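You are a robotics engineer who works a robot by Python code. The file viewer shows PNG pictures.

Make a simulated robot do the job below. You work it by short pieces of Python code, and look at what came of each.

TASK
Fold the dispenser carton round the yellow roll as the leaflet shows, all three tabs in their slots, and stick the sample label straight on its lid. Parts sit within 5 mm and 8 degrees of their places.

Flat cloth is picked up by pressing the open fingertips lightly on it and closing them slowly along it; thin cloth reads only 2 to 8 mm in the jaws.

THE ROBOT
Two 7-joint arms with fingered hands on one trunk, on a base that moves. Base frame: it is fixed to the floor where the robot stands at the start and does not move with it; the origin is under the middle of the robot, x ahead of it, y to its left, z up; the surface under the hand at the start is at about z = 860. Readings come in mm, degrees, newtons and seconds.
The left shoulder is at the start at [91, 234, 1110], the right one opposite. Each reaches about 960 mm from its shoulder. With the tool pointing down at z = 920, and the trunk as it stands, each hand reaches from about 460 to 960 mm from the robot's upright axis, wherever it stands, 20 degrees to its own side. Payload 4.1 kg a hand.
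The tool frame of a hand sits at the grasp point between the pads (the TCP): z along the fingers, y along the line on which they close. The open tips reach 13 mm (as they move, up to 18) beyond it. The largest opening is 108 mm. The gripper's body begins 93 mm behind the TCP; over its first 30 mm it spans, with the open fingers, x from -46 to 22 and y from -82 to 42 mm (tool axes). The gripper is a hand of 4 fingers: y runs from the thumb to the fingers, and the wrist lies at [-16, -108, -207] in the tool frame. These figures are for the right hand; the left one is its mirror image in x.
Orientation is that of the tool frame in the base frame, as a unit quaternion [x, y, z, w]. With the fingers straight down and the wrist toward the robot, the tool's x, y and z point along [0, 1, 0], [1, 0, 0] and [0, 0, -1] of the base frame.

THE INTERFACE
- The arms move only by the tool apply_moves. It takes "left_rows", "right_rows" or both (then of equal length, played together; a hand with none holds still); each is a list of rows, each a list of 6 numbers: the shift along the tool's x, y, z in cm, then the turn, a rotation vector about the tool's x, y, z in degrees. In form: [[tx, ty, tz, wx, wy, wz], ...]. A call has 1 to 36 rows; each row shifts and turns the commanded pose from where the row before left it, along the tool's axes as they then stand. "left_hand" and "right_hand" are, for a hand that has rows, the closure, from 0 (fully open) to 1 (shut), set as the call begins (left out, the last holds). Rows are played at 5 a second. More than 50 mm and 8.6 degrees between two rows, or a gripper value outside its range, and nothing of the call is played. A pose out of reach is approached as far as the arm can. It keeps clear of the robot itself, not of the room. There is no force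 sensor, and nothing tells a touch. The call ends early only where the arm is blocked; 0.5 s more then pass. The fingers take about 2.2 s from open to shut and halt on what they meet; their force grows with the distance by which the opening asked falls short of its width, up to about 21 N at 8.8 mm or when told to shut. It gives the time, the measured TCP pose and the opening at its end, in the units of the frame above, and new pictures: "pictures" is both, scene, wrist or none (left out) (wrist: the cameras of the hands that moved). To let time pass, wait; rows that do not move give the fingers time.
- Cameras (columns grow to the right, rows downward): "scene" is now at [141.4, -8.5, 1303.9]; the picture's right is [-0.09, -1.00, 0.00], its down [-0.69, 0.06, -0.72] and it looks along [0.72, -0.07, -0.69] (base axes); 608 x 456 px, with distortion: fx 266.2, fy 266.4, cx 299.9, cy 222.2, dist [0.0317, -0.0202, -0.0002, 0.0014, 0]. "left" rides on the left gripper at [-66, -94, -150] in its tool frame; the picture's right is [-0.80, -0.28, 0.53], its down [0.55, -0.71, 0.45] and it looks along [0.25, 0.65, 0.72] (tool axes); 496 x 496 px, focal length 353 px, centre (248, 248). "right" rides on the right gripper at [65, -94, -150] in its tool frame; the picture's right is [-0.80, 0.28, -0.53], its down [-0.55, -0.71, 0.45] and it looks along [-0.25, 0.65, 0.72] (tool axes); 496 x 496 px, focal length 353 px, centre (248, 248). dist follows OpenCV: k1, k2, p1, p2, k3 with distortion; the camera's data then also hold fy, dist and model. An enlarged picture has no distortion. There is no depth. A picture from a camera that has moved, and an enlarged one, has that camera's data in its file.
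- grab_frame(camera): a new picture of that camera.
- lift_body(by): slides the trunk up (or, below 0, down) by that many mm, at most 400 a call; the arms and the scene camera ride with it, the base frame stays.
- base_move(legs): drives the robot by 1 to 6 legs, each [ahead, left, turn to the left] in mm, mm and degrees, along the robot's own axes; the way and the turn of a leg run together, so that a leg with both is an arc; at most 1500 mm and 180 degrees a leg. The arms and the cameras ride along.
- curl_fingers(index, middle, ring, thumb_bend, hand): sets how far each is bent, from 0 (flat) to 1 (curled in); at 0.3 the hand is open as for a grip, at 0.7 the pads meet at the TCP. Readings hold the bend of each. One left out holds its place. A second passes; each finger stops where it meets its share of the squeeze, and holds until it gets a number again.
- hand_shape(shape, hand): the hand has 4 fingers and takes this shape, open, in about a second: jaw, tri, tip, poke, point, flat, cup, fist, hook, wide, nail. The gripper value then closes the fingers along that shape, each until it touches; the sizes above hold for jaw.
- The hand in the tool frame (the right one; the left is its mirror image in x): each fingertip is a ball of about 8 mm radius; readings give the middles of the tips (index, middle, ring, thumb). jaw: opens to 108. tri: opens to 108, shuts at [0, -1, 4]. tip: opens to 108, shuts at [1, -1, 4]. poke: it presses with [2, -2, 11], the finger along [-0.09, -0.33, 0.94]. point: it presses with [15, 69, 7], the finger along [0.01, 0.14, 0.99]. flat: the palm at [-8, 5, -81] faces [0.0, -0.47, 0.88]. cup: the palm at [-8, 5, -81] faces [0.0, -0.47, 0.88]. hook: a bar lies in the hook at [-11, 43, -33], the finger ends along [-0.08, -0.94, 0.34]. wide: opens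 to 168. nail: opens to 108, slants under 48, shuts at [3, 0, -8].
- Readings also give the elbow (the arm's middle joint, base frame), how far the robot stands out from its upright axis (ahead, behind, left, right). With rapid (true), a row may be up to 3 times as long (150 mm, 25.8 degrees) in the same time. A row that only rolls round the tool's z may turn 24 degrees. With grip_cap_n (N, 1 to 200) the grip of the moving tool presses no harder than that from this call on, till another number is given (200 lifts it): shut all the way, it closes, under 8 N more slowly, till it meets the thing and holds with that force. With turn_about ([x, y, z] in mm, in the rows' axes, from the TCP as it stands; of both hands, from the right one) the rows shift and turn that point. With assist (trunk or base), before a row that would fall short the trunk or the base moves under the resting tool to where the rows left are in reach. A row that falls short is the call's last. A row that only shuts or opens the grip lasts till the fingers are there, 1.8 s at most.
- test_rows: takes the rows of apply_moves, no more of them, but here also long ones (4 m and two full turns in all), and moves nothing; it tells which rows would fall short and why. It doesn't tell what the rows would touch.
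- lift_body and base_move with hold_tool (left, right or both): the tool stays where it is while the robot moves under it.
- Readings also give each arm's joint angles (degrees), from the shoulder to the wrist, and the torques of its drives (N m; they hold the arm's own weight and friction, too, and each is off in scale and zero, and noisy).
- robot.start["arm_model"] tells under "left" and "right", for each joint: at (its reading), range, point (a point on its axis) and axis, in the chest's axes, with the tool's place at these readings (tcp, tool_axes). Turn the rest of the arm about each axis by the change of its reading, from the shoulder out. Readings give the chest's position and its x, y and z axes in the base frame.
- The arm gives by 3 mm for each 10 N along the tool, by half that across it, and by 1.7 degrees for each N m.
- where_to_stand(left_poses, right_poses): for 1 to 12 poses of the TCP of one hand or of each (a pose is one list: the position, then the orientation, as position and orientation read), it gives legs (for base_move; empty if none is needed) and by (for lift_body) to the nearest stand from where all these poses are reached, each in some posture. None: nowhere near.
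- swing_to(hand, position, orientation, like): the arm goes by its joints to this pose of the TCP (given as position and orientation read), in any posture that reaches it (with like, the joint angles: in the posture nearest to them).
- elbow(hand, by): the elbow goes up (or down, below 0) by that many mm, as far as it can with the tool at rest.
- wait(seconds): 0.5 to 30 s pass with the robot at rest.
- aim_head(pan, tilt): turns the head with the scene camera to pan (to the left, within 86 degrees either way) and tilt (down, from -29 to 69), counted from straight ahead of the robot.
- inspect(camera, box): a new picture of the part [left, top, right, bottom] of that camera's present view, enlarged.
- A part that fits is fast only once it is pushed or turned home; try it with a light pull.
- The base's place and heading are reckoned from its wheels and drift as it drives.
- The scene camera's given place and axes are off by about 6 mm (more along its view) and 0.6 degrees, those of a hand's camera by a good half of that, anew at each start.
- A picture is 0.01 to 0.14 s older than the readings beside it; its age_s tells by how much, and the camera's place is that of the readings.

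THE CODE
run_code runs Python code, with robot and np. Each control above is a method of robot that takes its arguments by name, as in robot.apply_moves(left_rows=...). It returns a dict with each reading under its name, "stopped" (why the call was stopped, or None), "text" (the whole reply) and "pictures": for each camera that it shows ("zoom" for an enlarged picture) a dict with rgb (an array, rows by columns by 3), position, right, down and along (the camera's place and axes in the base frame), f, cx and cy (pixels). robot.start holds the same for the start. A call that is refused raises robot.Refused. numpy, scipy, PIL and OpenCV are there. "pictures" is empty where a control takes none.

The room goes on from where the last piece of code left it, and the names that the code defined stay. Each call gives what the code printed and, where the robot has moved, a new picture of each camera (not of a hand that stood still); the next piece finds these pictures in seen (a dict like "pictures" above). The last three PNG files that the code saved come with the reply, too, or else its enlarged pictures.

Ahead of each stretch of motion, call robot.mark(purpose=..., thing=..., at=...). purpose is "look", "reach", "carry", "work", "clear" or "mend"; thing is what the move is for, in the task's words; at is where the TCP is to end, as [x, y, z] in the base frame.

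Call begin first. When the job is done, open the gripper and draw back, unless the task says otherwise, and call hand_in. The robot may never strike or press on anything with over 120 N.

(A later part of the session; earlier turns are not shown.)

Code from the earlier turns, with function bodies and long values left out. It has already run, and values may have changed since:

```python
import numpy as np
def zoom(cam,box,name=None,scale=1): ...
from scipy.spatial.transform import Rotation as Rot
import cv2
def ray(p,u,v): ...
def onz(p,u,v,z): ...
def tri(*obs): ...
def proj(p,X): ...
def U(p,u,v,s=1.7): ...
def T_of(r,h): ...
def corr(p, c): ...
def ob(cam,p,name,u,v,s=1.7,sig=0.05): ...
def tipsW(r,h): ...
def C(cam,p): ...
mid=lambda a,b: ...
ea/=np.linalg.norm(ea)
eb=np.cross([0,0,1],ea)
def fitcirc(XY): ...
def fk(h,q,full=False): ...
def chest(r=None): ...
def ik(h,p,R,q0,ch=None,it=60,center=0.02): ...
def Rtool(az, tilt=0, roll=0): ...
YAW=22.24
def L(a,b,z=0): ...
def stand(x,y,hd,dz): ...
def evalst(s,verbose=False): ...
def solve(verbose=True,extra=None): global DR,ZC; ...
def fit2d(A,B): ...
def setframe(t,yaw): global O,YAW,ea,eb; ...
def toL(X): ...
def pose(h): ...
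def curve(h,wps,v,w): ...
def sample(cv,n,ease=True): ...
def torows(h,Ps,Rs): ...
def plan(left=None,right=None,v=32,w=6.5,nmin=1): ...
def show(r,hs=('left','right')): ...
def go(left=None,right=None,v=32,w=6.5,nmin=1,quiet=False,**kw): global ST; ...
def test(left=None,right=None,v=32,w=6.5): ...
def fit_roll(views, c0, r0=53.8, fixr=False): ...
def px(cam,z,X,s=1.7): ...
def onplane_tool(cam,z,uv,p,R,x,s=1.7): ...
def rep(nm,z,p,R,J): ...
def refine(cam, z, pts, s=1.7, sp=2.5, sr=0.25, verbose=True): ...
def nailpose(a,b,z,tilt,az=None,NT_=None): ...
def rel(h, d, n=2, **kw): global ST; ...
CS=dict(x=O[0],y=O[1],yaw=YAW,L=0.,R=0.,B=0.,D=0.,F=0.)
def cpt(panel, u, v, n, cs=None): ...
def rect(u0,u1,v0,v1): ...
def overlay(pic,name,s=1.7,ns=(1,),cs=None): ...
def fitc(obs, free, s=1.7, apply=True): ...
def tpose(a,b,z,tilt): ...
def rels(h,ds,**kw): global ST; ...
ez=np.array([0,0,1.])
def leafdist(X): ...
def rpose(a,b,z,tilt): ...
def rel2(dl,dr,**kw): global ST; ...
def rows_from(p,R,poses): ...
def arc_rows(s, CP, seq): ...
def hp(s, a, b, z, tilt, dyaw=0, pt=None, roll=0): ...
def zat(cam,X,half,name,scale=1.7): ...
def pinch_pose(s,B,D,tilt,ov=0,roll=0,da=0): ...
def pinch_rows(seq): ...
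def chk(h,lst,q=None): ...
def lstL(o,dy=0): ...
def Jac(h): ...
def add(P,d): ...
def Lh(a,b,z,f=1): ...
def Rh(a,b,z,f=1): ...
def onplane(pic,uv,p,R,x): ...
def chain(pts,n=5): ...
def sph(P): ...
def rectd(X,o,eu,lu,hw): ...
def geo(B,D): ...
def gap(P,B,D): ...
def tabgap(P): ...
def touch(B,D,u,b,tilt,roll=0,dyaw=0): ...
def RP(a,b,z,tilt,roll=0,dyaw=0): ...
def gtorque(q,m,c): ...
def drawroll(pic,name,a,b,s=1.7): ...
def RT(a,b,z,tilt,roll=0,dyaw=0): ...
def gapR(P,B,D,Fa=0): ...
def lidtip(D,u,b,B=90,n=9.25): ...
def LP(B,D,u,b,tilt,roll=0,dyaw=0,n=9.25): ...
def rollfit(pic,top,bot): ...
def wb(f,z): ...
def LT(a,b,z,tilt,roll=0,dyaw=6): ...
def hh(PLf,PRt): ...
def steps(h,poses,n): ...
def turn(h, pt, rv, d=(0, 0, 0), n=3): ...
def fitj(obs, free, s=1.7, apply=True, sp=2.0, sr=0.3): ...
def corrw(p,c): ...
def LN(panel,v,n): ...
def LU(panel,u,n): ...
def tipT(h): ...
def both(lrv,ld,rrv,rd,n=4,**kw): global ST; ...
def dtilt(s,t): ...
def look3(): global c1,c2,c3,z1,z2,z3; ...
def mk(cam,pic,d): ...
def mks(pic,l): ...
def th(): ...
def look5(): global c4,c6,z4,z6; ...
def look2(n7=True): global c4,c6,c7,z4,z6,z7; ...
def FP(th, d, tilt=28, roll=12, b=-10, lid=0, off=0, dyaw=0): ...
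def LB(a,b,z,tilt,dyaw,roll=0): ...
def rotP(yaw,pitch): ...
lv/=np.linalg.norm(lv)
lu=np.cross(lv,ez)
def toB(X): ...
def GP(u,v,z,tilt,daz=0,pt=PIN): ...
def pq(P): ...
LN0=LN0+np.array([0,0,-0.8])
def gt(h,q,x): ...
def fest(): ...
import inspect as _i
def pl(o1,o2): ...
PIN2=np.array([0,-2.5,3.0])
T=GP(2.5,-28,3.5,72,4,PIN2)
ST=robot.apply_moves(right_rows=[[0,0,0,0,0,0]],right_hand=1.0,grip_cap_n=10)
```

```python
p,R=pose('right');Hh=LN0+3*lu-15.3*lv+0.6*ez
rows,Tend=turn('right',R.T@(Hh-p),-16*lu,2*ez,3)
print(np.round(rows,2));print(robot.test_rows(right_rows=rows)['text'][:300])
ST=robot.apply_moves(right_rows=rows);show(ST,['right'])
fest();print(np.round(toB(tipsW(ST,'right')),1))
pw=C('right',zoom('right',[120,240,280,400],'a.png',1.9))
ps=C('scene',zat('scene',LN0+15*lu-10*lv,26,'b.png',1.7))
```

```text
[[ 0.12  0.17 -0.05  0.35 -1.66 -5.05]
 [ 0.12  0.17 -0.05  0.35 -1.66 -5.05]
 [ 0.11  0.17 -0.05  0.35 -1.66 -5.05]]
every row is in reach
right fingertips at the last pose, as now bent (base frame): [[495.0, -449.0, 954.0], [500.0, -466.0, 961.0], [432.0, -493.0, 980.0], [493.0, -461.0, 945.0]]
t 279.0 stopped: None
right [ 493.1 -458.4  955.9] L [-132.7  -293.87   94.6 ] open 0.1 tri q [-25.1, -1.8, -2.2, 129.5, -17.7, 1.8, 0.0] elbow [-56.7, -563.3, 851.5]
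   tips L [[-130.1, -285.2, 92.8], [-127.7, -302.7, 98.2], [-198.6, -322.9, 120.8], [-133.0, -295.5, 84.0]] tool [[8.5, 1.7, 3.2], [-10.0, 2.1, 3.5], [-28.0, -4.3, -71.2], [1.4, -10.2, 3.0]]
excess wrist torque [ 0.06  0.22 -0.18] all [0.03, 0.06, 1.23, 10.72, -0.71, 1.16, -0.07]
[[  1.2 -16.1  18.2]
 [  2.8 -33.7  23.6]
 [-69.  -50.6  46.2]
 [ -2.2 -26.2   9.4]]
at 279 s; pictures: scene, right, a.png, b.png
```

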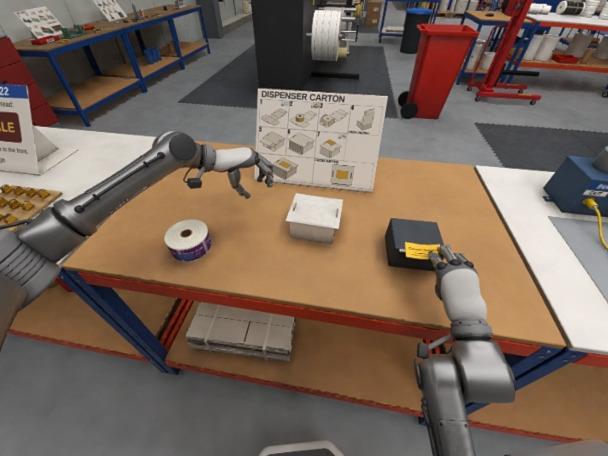

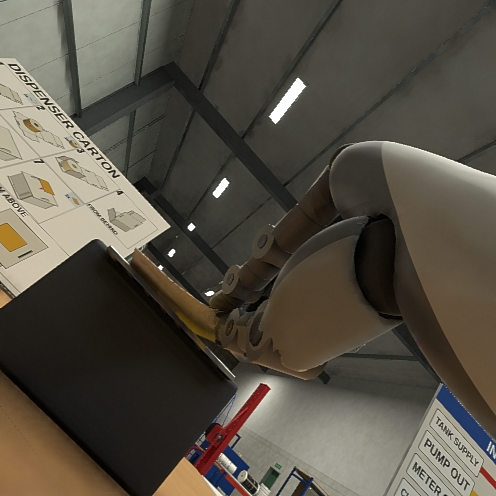

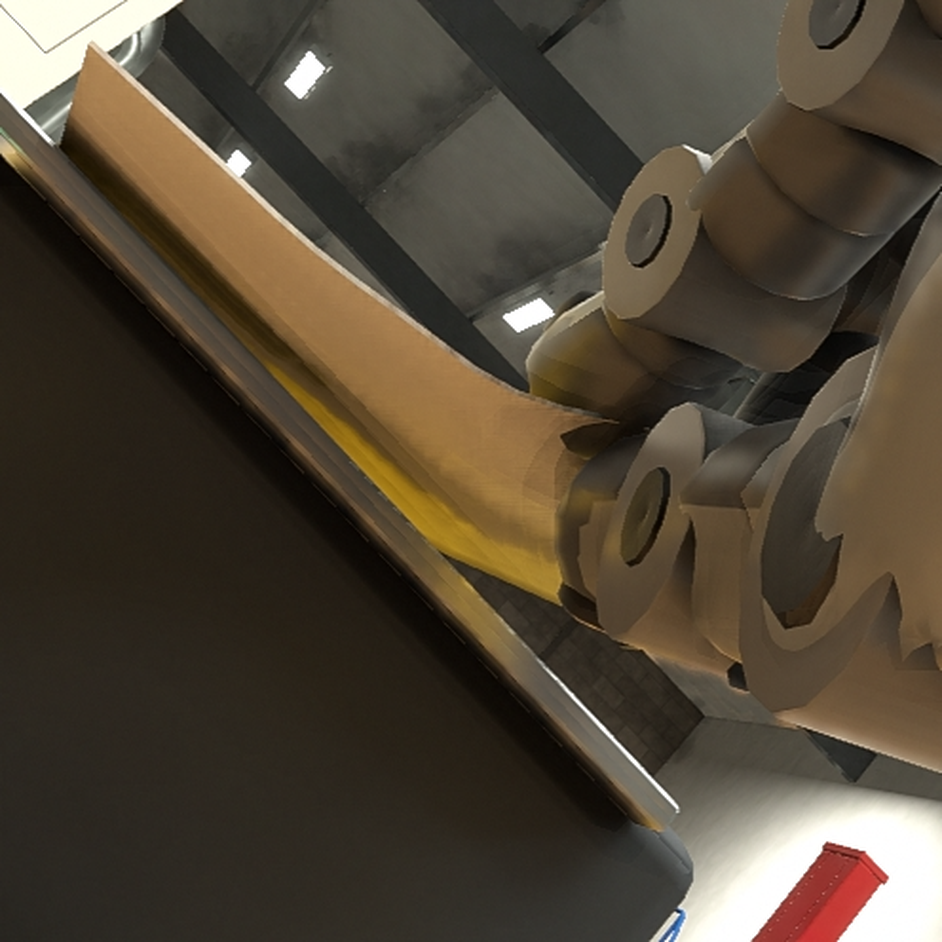

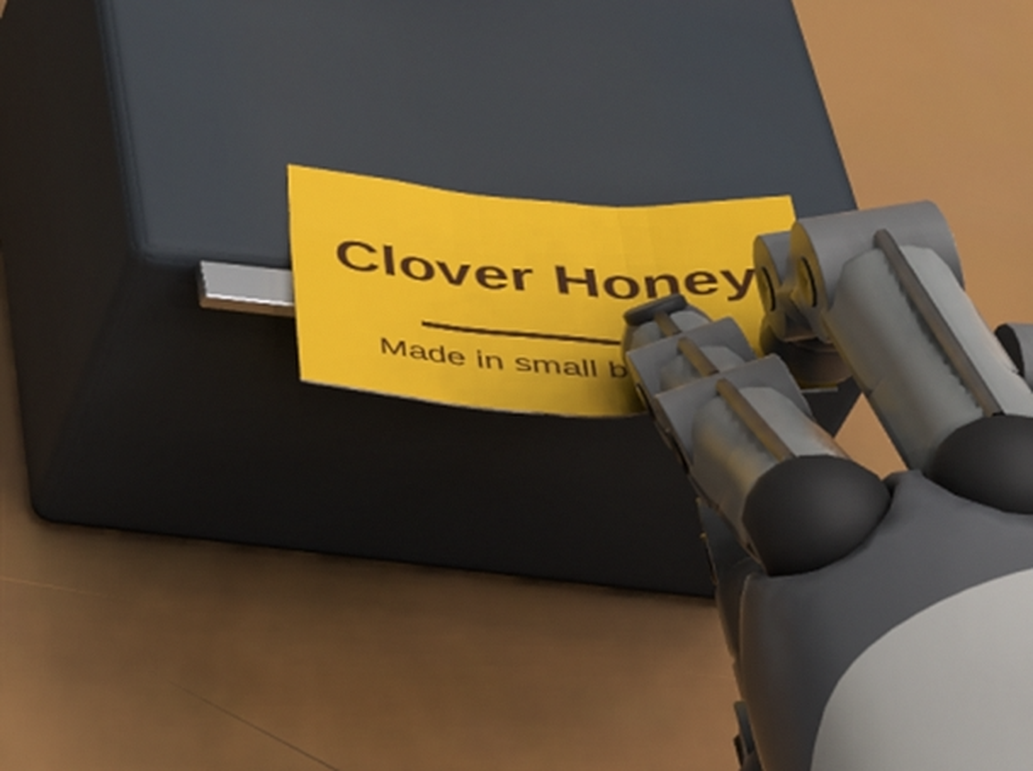

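```python
p,R=pose('right');X=toB(p+R@PIN2);print(X)
T1=GP(X[0]-2,X[1]+2,X[2]+14,72,4,PIN2);T1=(T1[0],Rot.from_rotvec(np.radians(-10)*lu).as_matrix()@T1[1])
T=GP(X[0]-4,X[1]+12,X[2]+42,68,2,PIN2)
test(right=[T1,T],v=12,w=5)
robot.mark(purpose='carry',thing='sample label',at=[float(x) for x in T[0]])
go(right=[T1,T],v=12,w=5)
fest();print(np.round(toB(tipsW(ST,'right')),1))
p,R=pose('right')
pw=C('right',zoom('right',[90,220,290,420],'a.png',1.9))
ps=C('scene',zat('scene',p+15*lu+20*lv,28,'b.png',1.7))
```

```text
[  0.25 -25.41  16.79]
5 every row is in reach
right fingertips at the last pose, as now bent (base frame): [[491.0, -438.0, 999.0], [494.0, -457.0, 1000.0], [426.0, -486.0, 1022.0], [487.0, -447.0, 988.0]]
t 280.5 stopped: None
right [ 488.  -447.2  996.1] L [-136.72 -282.24  134.8 ] open 0.1 tri q [-22.7, -8.0, -3.6, 136.7, -21.8, -10.1, 12.7] elbow [-54.0, -513.2, 850.2]
   tips L [[-133.9, -273.5, 135.2], [-131.1, -290.8, 135.8], [-201.7, -316.0, 157.4], [-137.9, -280.9, 124.2]] tool [[8.5, 1.7, 3.2], [-9.0, 2.7, 4.1], [-28.0, -4.3, -71.2], [1.4, -10.2, 3.0]]
   err right [ 0.19  0.69 -2.03] [-0.07 -0.13  0.37] rows 5
excess wrist torque [ 0.02  0.31 -0.21] all [0.5, -2.01, 0.35, 10.43, -0.8, 1.28, -0.14]
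[[ -2.1  -4.2  60.6]
 [ -0.1 -21.6  61.2]
 [-71.8 -43.6  82.8]
 [ -6.4 -11.5  49.6]]
at 280 s; pictures: scene, right, a.png, b.png
```

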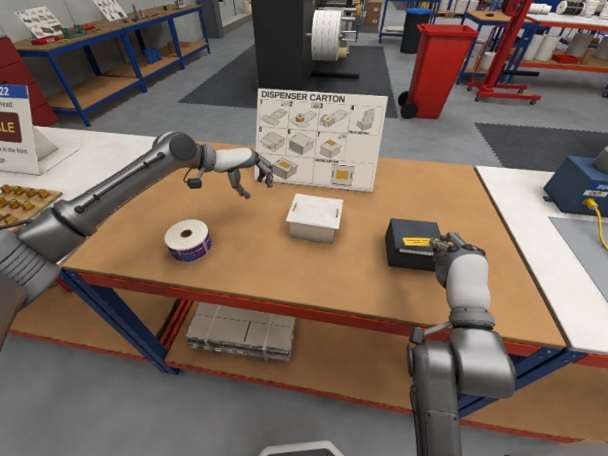

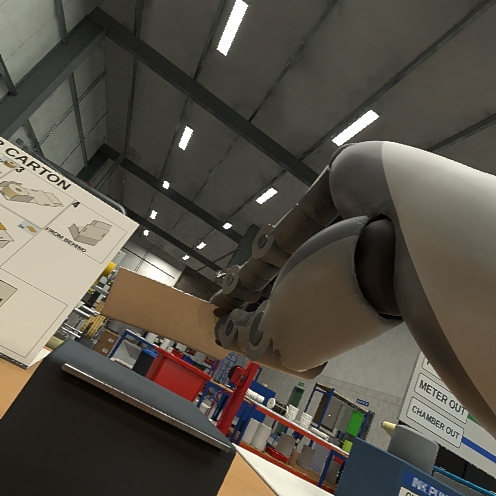

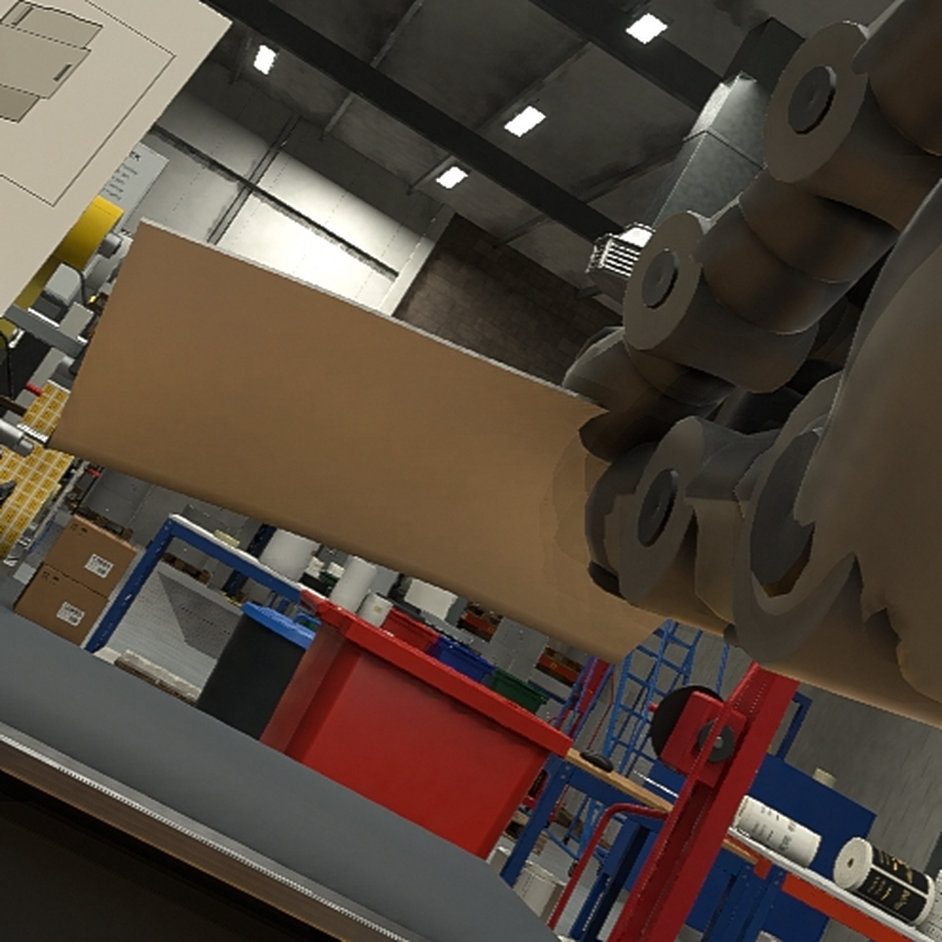

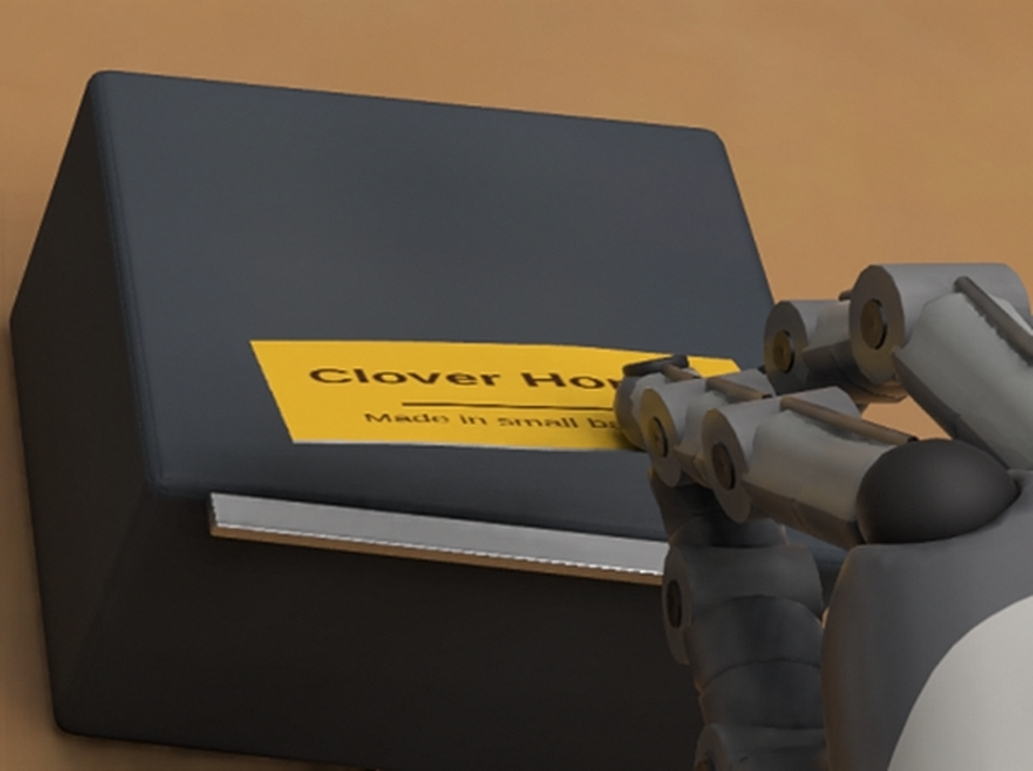

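```python
p,R=pose('right');LT={}
for nm,a,b in [('nl',(293,443),(142,221)),('fl',(250,340),(48,445)),('fr',(733,360),(615,665))]:
    X,e=tri(U(ps,*a),U(pw,*b,1.9));LT[nm]=R.T@(X-p);print(nm,np.round(toB(X),1),np.round(e,2),'tool',np.round(LT[nm],1))
print(np.linalg.norm(LT['nl']-LT['fl']),np.linalg.norm(LT['fr']-LT['fl']))
print('CS',CS, 'YAW',YAW, L(0,0,0), L(0,0,63.8), ea, eb)
zat('left',L(0,0,50),110,'a.png')
zat('scene',L(0,0,50),40,'b.png')
```

```text
nl [-8.1 50.8 50.6] [0.51 0.51] tool [63.7 -8.9  3.4]
fl [36.4 47.1 27.6] [0.7 0.7] tool [ 58.2 -13.7  53.1]
fr [ 35.7 -28.2  37.8] [0.66 0.66] tool [-17.   -5.7  45.7]
50.19024556290607 76.00156769611104
CS {'x': 597.424813433642, 'y': -153.30225457932434, 'yaw': 5.424662556932462, 'L': 90.19950362370197, 'R': 90.31272142025216, 'B': 89.67168628245318, 'D': 90.28457532513706, 'F': 88.57451749077626} YAW 5.424662556932462 [ 597.42 -153.3   861.3 ] [ 597.42 -153.3   925.1 ] [1.   0.09 0.  ] [-0.09  1.    0.  ]
at 280 s; pictures: a.png, b.png
```

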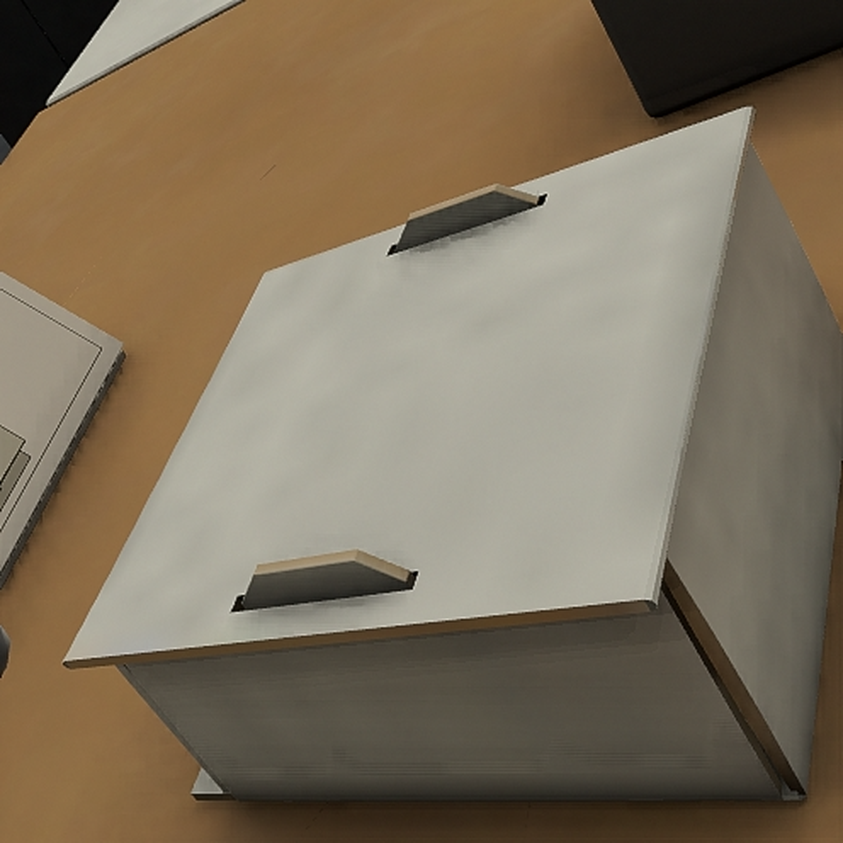

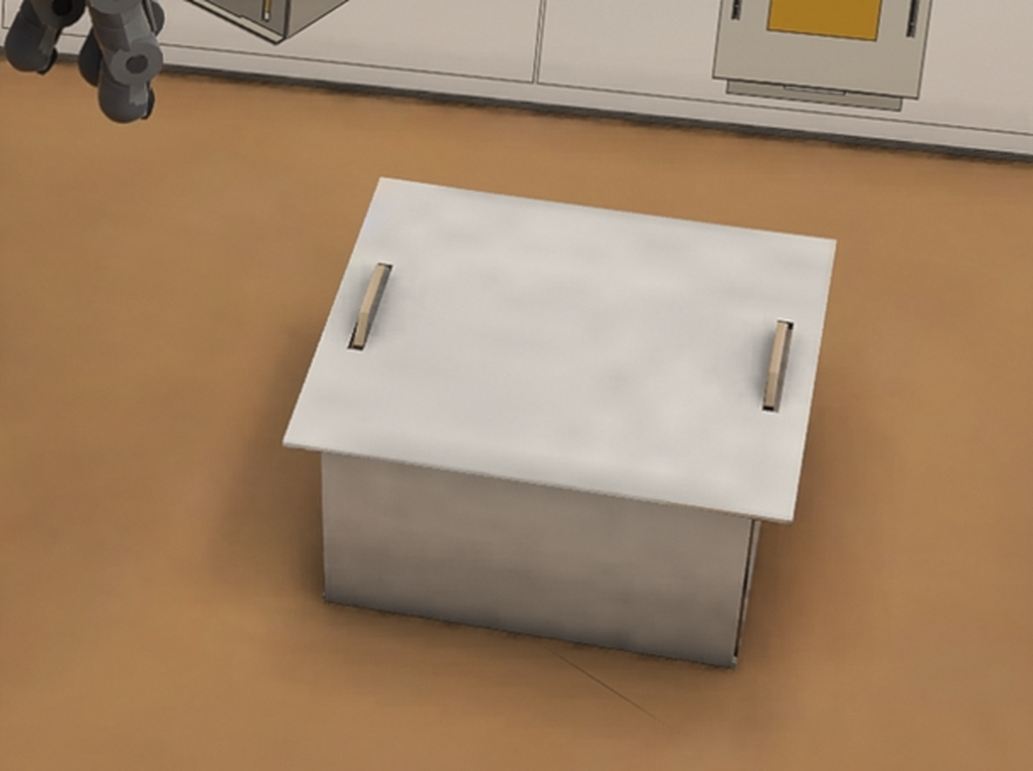

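```python
pz=zoom('scene',[322,156,362,192],'a.png',1.7)
zoom('scene',[312,130,352,162],'b.png',1.7)
zoom('right',[0,240,90,330],'c.png',1.9)
```

```text
at 280 s; pictures: a.png, b.png, c.png
```

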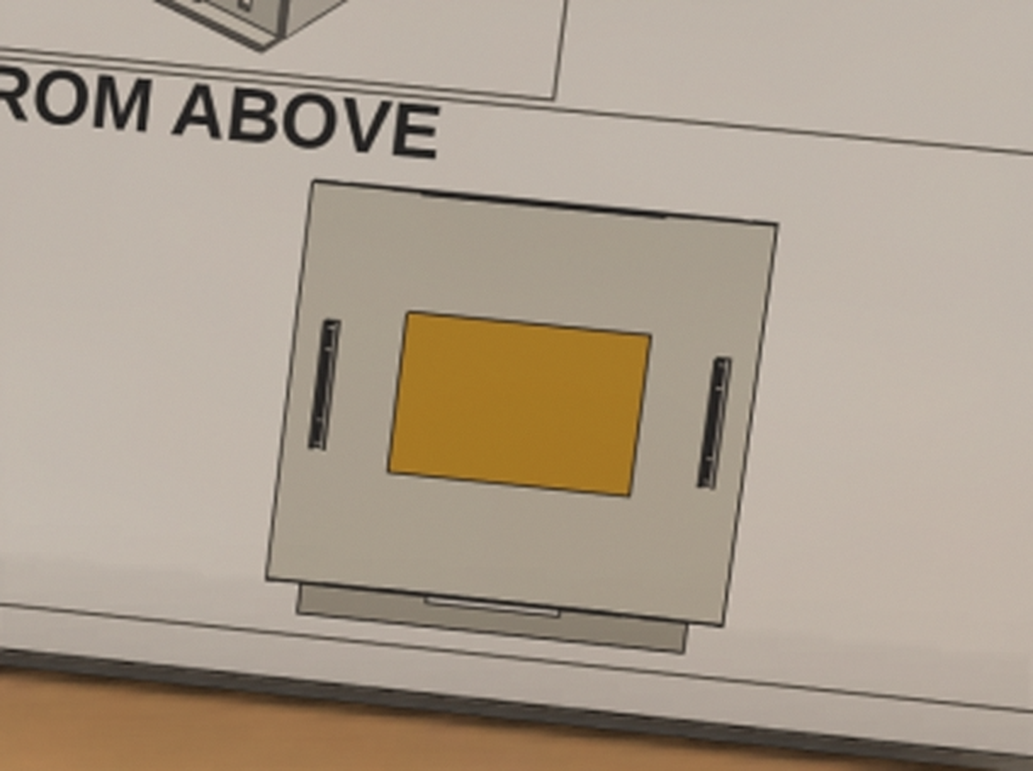

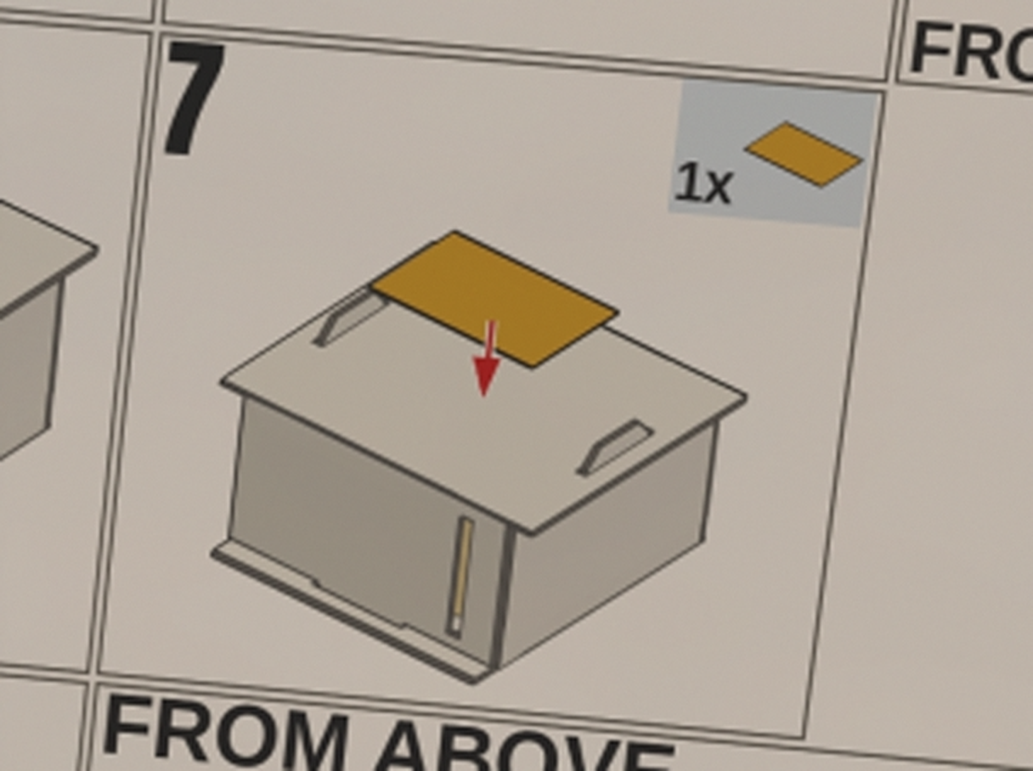

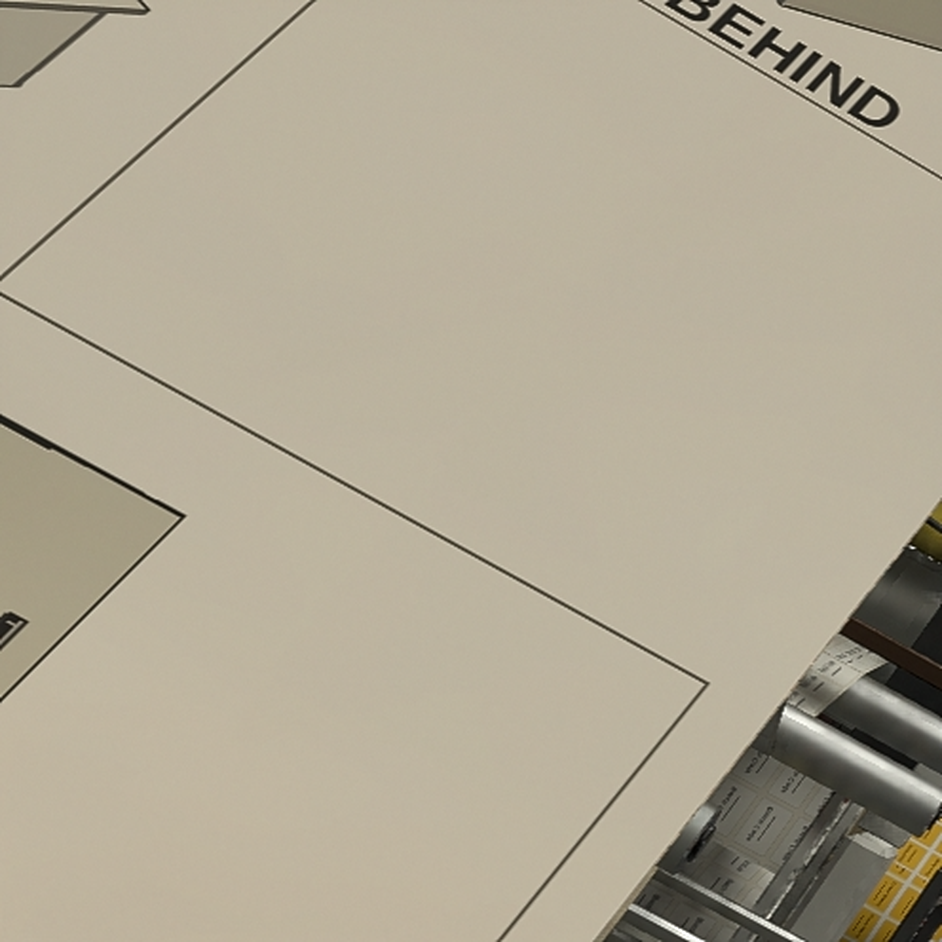

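```python
Hm=cv2.getPerspectiveTransform(np.float32([[314,180],[778,224],[723,627],[266,578]]),np.float32([[-61,-71.9],[-61,71.9],[62.5,71.9],[62.5,-71.9]]))
print(cv2.perspectiveTransform(np.float32([[[407,311],[651,335],[630,496],[388,471],[333,320],[316,449],[724,358],[706,488]]]),Hm)[0])
p,R=pose('right')
X,e=tri(U(ps,674,600),U(pw,660,505,1.9));print('IP side',np.round(R.T@(X-p),1),e)
X,e=tri(U(ps,708,765),U(pw,790,510,1.9));print('MCP side',np.round(R.T@(X-p),1),e)
p3=C('scene',zat('scene',p-25*lu-15*ez,30,'a.png'))
p4=C('right',zoom('right',[190,240,370,420],'b.png',1.9))
```

```text
[[-23.99 -38.06]
 [-24.01  37.91]
 [ 25.47  38.02]
 [ 25.49 -37.78]
 [-19.02 -60.71]
 [ 21.01 -61.11]
 [-19.25  61.07]
 [ 20.64  60.94]]
IP side [ 10.5 -18.5 -18.8] [0.3446027011421579, 0.3446027011419104]
MCP side [ 12.4 -29.8 -48.4] [0.06399266341006778, 0.06399266341019853]
at 280 s; pictures: a.png, b.png
```

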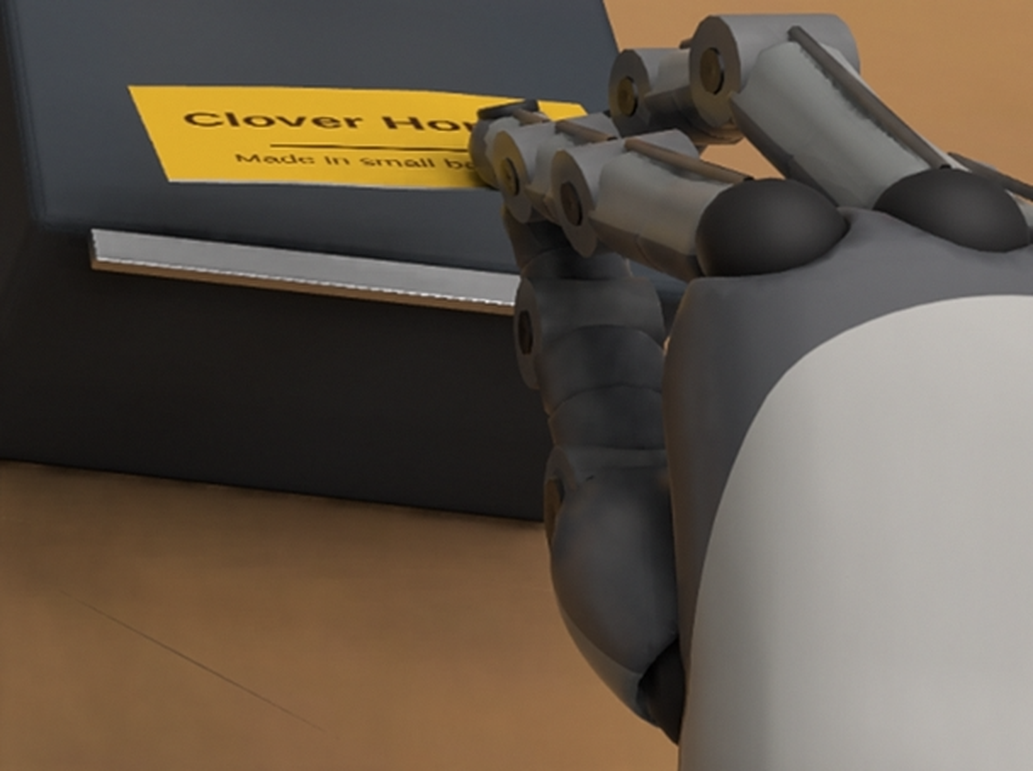

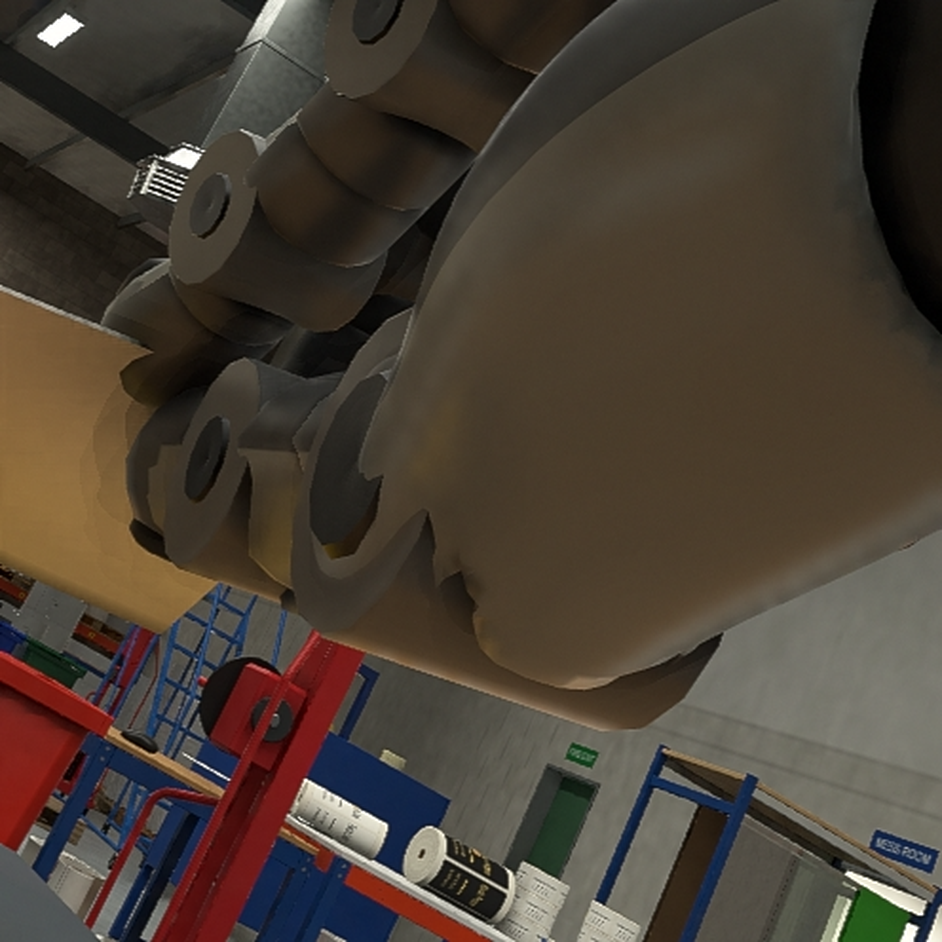

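```python
def LPose(slope,h,da=0,db=0,LT_=None):
    T_=LT_ or LT
    ev=T_['fl']-T_['fr'];ev=ev/np.linalg.norm(ev);eu=T_['fl']-T_['nl'];eu=eu-ev*(eu@ev);eu/=np.linalg.norm(eu)
    A=np.stack([eu,ev,np.cross(eu,ev)],1);s=np.radians(slope);U_=np.cos(s)*ea-np.sin(s)*ez
    B=np.stack([U_,eb,np.cross(U_,eb)],1);R=B@A.T;F=(T_['fl']+T_['fr'])/2
    return (L(25.6+da,db,63.8+h)-R@F,R)
TH={'tip':([1.4,-10.2,3],8),'IP':([.5,-18.5,-18.8],10.5),'MCP':([.5,-29.8,-48.4],12.5),'ring':([-28,-4.3,-71.2],8),'cam':([65,-94,-150],20),'body':([-12,-82,-100],0),'mid':([-9,2.7,4.1],8),'idx':([8.5,1.7,3.2],8)}
for s in (30,34,38):
    p_,R_=LPose(s,0);print(s,'tcp',np.round(toL(p_),1),'tilt',round(90-np.degrees(np.arcsin(-R_[2,2])),1),'az',round(np.degrees(np.arctan2(R_[1,2],R_[0,2])),1),{k:(np.round(toL(p_+R_@np.array(v[0]))[:2]).tolist(),round(toL(p_+R_@np.array(v[0]))[2]-63.8-v[1],1)) for k,v in TH.items()})
W1=LPose(34,42,-12,-70);W2=LPose(34,12)
test(right=[W1,W2],v=30,w=5)
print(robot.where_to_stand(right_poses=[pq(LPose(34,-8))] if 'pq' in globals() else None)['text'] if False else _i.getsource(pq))
```

```text
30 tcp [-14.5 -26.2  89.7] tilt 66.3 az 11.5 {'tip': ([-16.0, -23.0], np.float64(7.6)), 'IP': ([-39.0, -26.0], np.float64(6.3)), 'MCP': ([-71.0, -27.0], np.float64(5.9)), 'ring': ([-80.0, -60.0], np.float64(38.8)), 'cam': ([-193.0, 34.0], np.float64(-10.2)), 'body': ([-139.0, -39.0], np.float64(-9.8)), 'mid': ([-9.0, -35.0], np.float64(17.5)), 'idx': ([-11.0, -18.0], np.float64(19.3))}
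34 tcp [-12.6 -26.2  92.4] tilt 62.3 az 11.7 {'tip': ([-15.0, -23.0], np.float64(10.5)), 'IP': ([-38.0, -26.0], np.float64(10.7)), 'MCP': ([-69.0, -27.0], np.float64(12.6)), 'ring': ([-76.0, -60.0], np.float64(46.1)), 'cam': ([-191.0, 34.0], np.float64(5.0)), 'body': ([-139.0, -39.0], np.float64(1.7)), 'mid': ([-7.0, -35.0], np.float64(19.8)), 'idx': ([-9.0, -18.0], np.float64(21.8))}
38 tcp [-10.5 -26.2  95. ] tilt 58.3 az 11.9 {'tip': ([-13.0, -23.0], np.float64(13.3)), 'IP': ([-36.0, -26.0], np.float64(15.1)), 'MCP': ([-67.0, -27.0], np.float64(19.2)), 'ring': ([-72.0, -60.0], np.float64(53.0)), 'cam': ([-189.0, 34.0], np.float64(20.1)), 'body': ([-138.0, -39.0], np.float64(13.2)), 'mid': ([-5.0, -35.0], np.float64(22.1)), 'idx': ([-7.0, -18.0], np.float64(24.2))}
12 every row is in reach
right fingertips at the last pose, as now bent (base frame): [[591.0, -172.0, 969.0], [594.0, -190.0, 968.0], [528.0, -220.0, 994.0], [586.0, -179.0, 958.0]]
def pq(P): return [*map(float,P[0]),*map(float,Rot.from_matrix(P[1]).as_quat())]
at 280 s; pictures: scene
```

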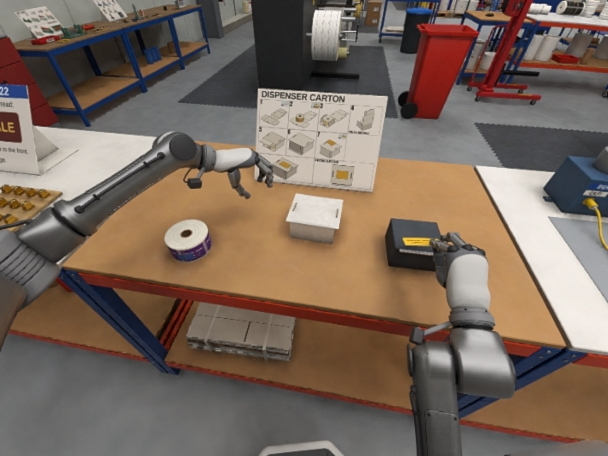

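```python
W1=LPose(32,36,-8,-70);W2=LPose(32,12)
robot.mark(purpose='carry',thing='sample label',at=[float(x) for x in W2[0]])
go(right=[W1,W2],v=27,w=5)
pl_=C('left',zat('left',L(0,0,70),85,'a.png',2.0))
ps=C('scene',zat('scene',L(0,0,65),34,'b.png'))
pw=C('right',zoom('right',[70,210,300,440],'c.png',1.9))
```

```text
t 284.3 stopped: stopped in row 13 (right hand): the arm was blocked; the commanded pose is now the measured one
right [ 586.8 -220.8  983.2] L [-16.96 -66.19 121.9 ] open 0.1 tri q [13.6, 12.2, -33.3, 102.8, -74.3, -55.9, 85.8] elbow [211.8, -537.7, 853.0]
   tips L [[-13.6, -57.7, 123.2], [-11.1, -76.6, 121.7], [-81.8, -99.7, 145.1], [-18.8, -63.4, 111.7]] tool [[8.5, 1.7, 3.2], [-10.5, 3.5, 4.4], [-28.0, -4.3, -71.2], [1.4, -10.2, 3.0]]
   err right [  0.38 -40.17  18.82] [-0.11 -0.04 -0.54] rows 13
at 284 s; pictures: scene, right, a.png, b.png, c.png
```

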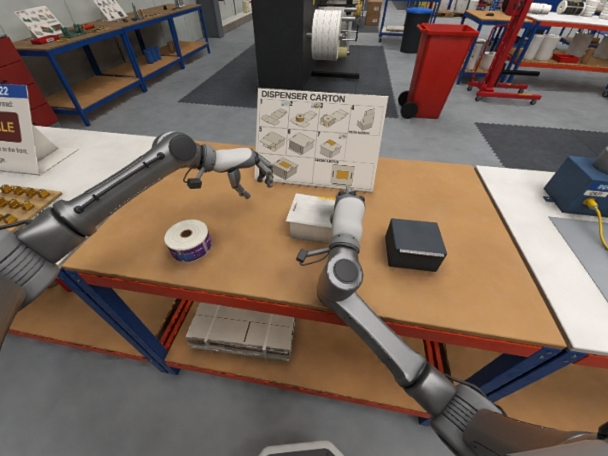

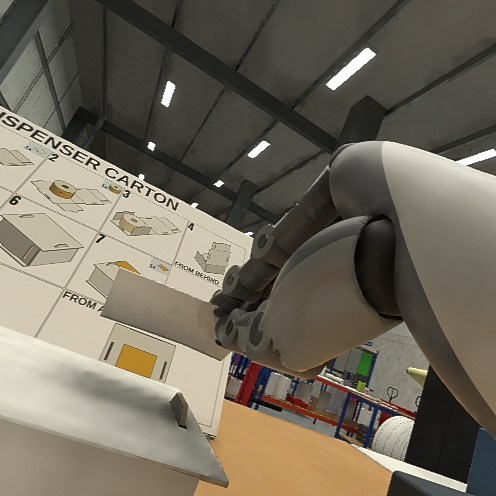

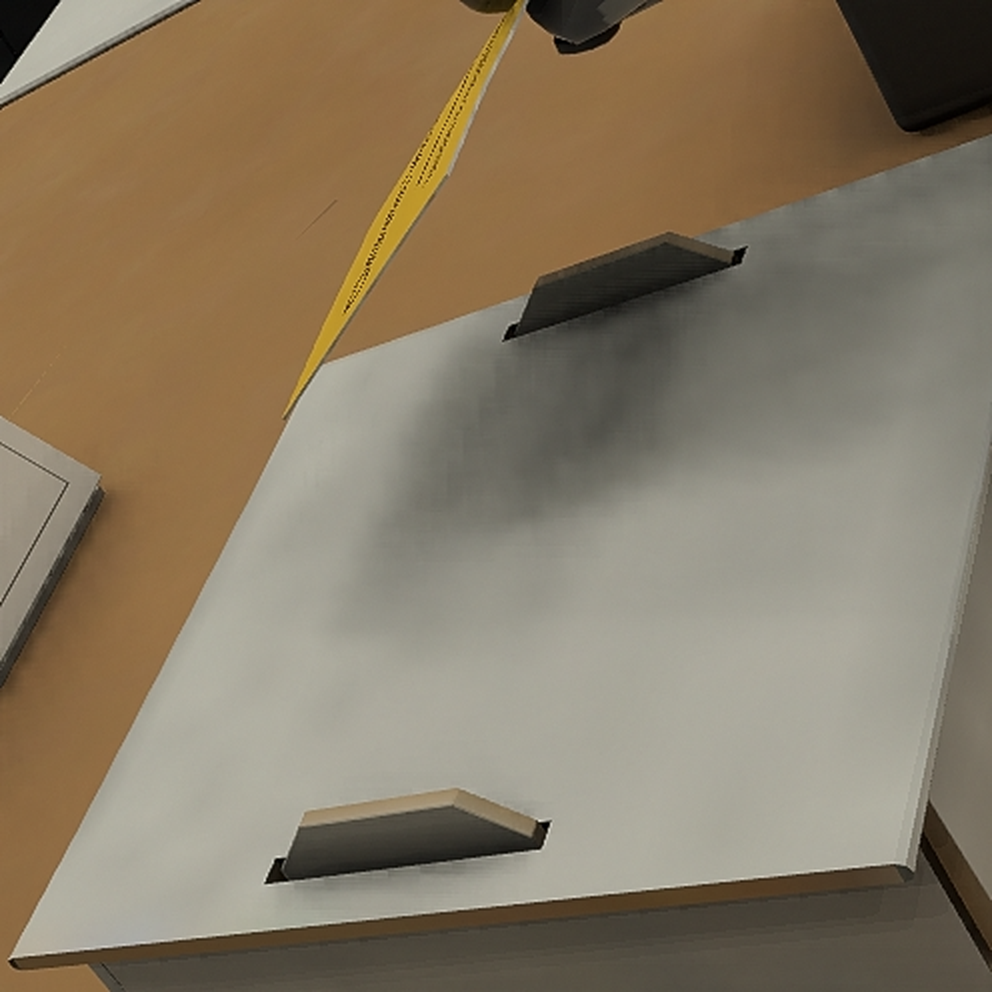

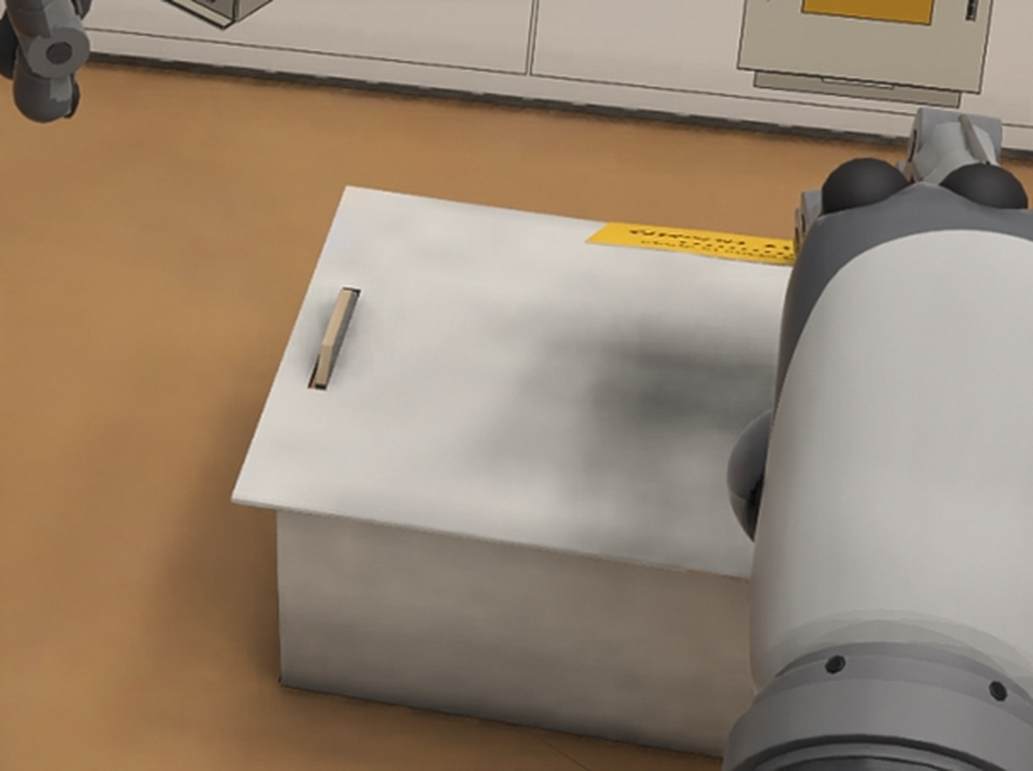

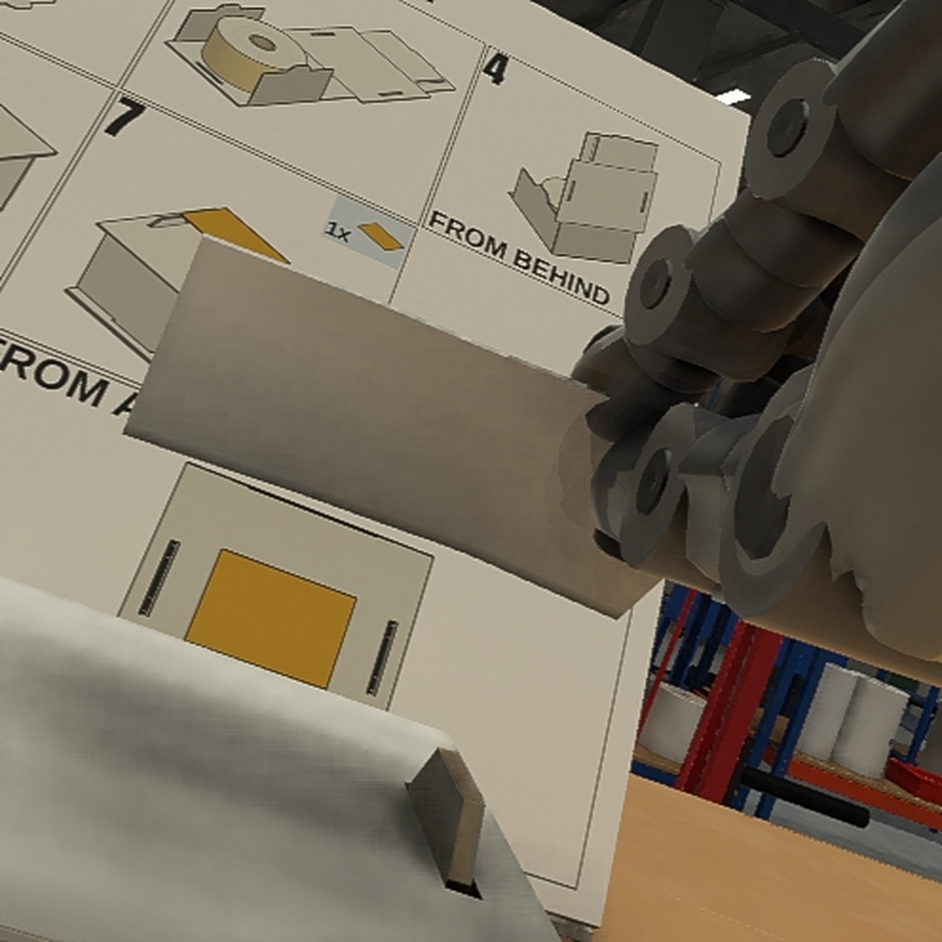

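```python
print(ST['text'])
am=robot.start['arm_model']['right'];print([(j.get('range')) for j in am['joints']] if isinstance(am,dict) and 'joints' in am else am)
p,R=pose('right');Wr=p+R@np.array([-16,-108,-207.]);E=np.array(ST['right_elbow']);print('wrist',Wr,'elbow',E)
g=C('scene',robot.grab_frame(camera='scene')['pictures']['scene'])
e1=onz(g,120,277,861);e2=onz(g,520,341,861);print(e1,e2)
d=(e2-e1)/np.linalg.norm(e2-e1)
for t in np.linspace(0,1,6):
    X=E+(Wr-E)*t;r=X-e1;r=r-d*(r@d);print(round(t,1),np.round(X),np.round(r),round(np.linalg.norm(r)))
zoom('scene',[280,230,520,440],'a.png',1.7)
```

```text
time_s: 284.3
left_position: [576.3, 1.7, 984.3]
left_orientation: [0.911, 0.352, 0.079, 0.201]
left_opening: 53.6
left_shape: fingers
left_bend: [0.61, 0.6, 0.71, 0.44]
left_fingertips: [[-9.7, 20.8, 4.2], [9.7, 20.9, 4.5], [26.2, 5.8, -1.7], [5.5, -46.6, 2.1]]
left_joint angles: [56.6, 42.6, -44.3, 89.5, 96.3, -46.1, -30.8]
left_joint torques: [23.73, 6.59, 11.37, 4.0, -0.5, 0.95, 0.08]
left_elbow: [123.8, 211.4, 1094.1]
right_position: [586.8, -220.8, 983.2]
right_orientation: [0.586, 0.611, 0.435, 0.307]
right_opening: 0.1
right_shape: tri
right_bend: [0.7, 0.71, 1.0, 0.68]
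right_fingertips: [[8.5, 1.7, 3.2], [-10.5, 3.5, 4.4], [-28.0, -4.3, -71.2], [1.4, -10.2, 3.0]]
right_joint angles: [13.6, 12.2, -33.3, 102.8, -74.3, -55.9, 85.8]
right_joint torques: [11.91, -0.37, 3.91, 9.26, -0.87, 0.37, -0.08]
right_elbow: [211.8, -537.7, 853.0]
right joints allow a turn about the tool's z of: [40.0, -330.0]
trunk travel left (down, up): [-719.0, 221.0]
robot x, y, heading: [-80.1, -336.1, 22.6]
stands out: [780.0, 289.0, 511.0, 370.0]
chest position: [-76.1, -332.6, 1212.6]
chest axes: [[0.9234, 0.3837, -0.0042], [-0.3837, 0.9235, -0.0006], [0.0036, 0.0022, 1.0]]
head pan, tilt: [-5.4, 43.6]
stopped in row 13 (right hand): the arm was blocked; the commanded pose is now the measured one
{'at': [72.89, 78.61, -24.57, 108.04, -96.92, 101.98, -136.98], 'range': [[-66.0, 170.0], [-23.0, 147.0], [-147.0, 147.0], [2.0, 144.0], [-164.0, 164.0], [-115.0, 115.0], [-172.0, 172.0]], 'point': [[65.7, -165.3, 0.6], [86.5, -234.3, 15.4], [138.9, -335.5, 30.0], [280.7, -558.4, 85.2], [347.1, -510.2, 158.9], [411.1, -312.7, 266.3], [444.4, -312.7, 222.6]], 'axis': [[-0.0012, -0.9552, 0.2958], [-0.2907, -0.2827, -0.9141], [0.4567, -0.8805, 0.1271], [-0.6438, -0.2286, 0.7302], [0.4423, 0.6676, 0.5989], [-0.5423, 0.7309, -0.4143], [0.607, -0.0001, -0.7947]], 'slides': [False, False, False, False, False, False, False], 'tcp': [520.6, -296.5, 60.0], 'tool_axes': [[-0.0002, 1.0, -0.0003], [1.0, 0.0002, 0.0065], [0.0065, -0.0003, -1.0]]}
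wrist [ 357.16 -265.05  974.46] elbow [ 211.8 -537.7  853. ]
[272.44 262.71 861.  ] [ 400.65 -648.14  861.  ]
0.0 [ 212. -538.  853.] [-170.  -24.   -8.] 172
0.2 [ 241. -483.  877.] [-134.  -19.   16.] 136
0.4 [ 270. -429.  902.] [-98. -14.  41.] 107
0.6 [ 299. -374.  926.] [-62.  -9.  65.] 90
0.8 [ 328. -320.  950.] [-26.  -4.  89.] 93
1.0 [ 357. -265.  974.] [ 10.   1. 113.] 114
at 284 s; pictures: a.png
```

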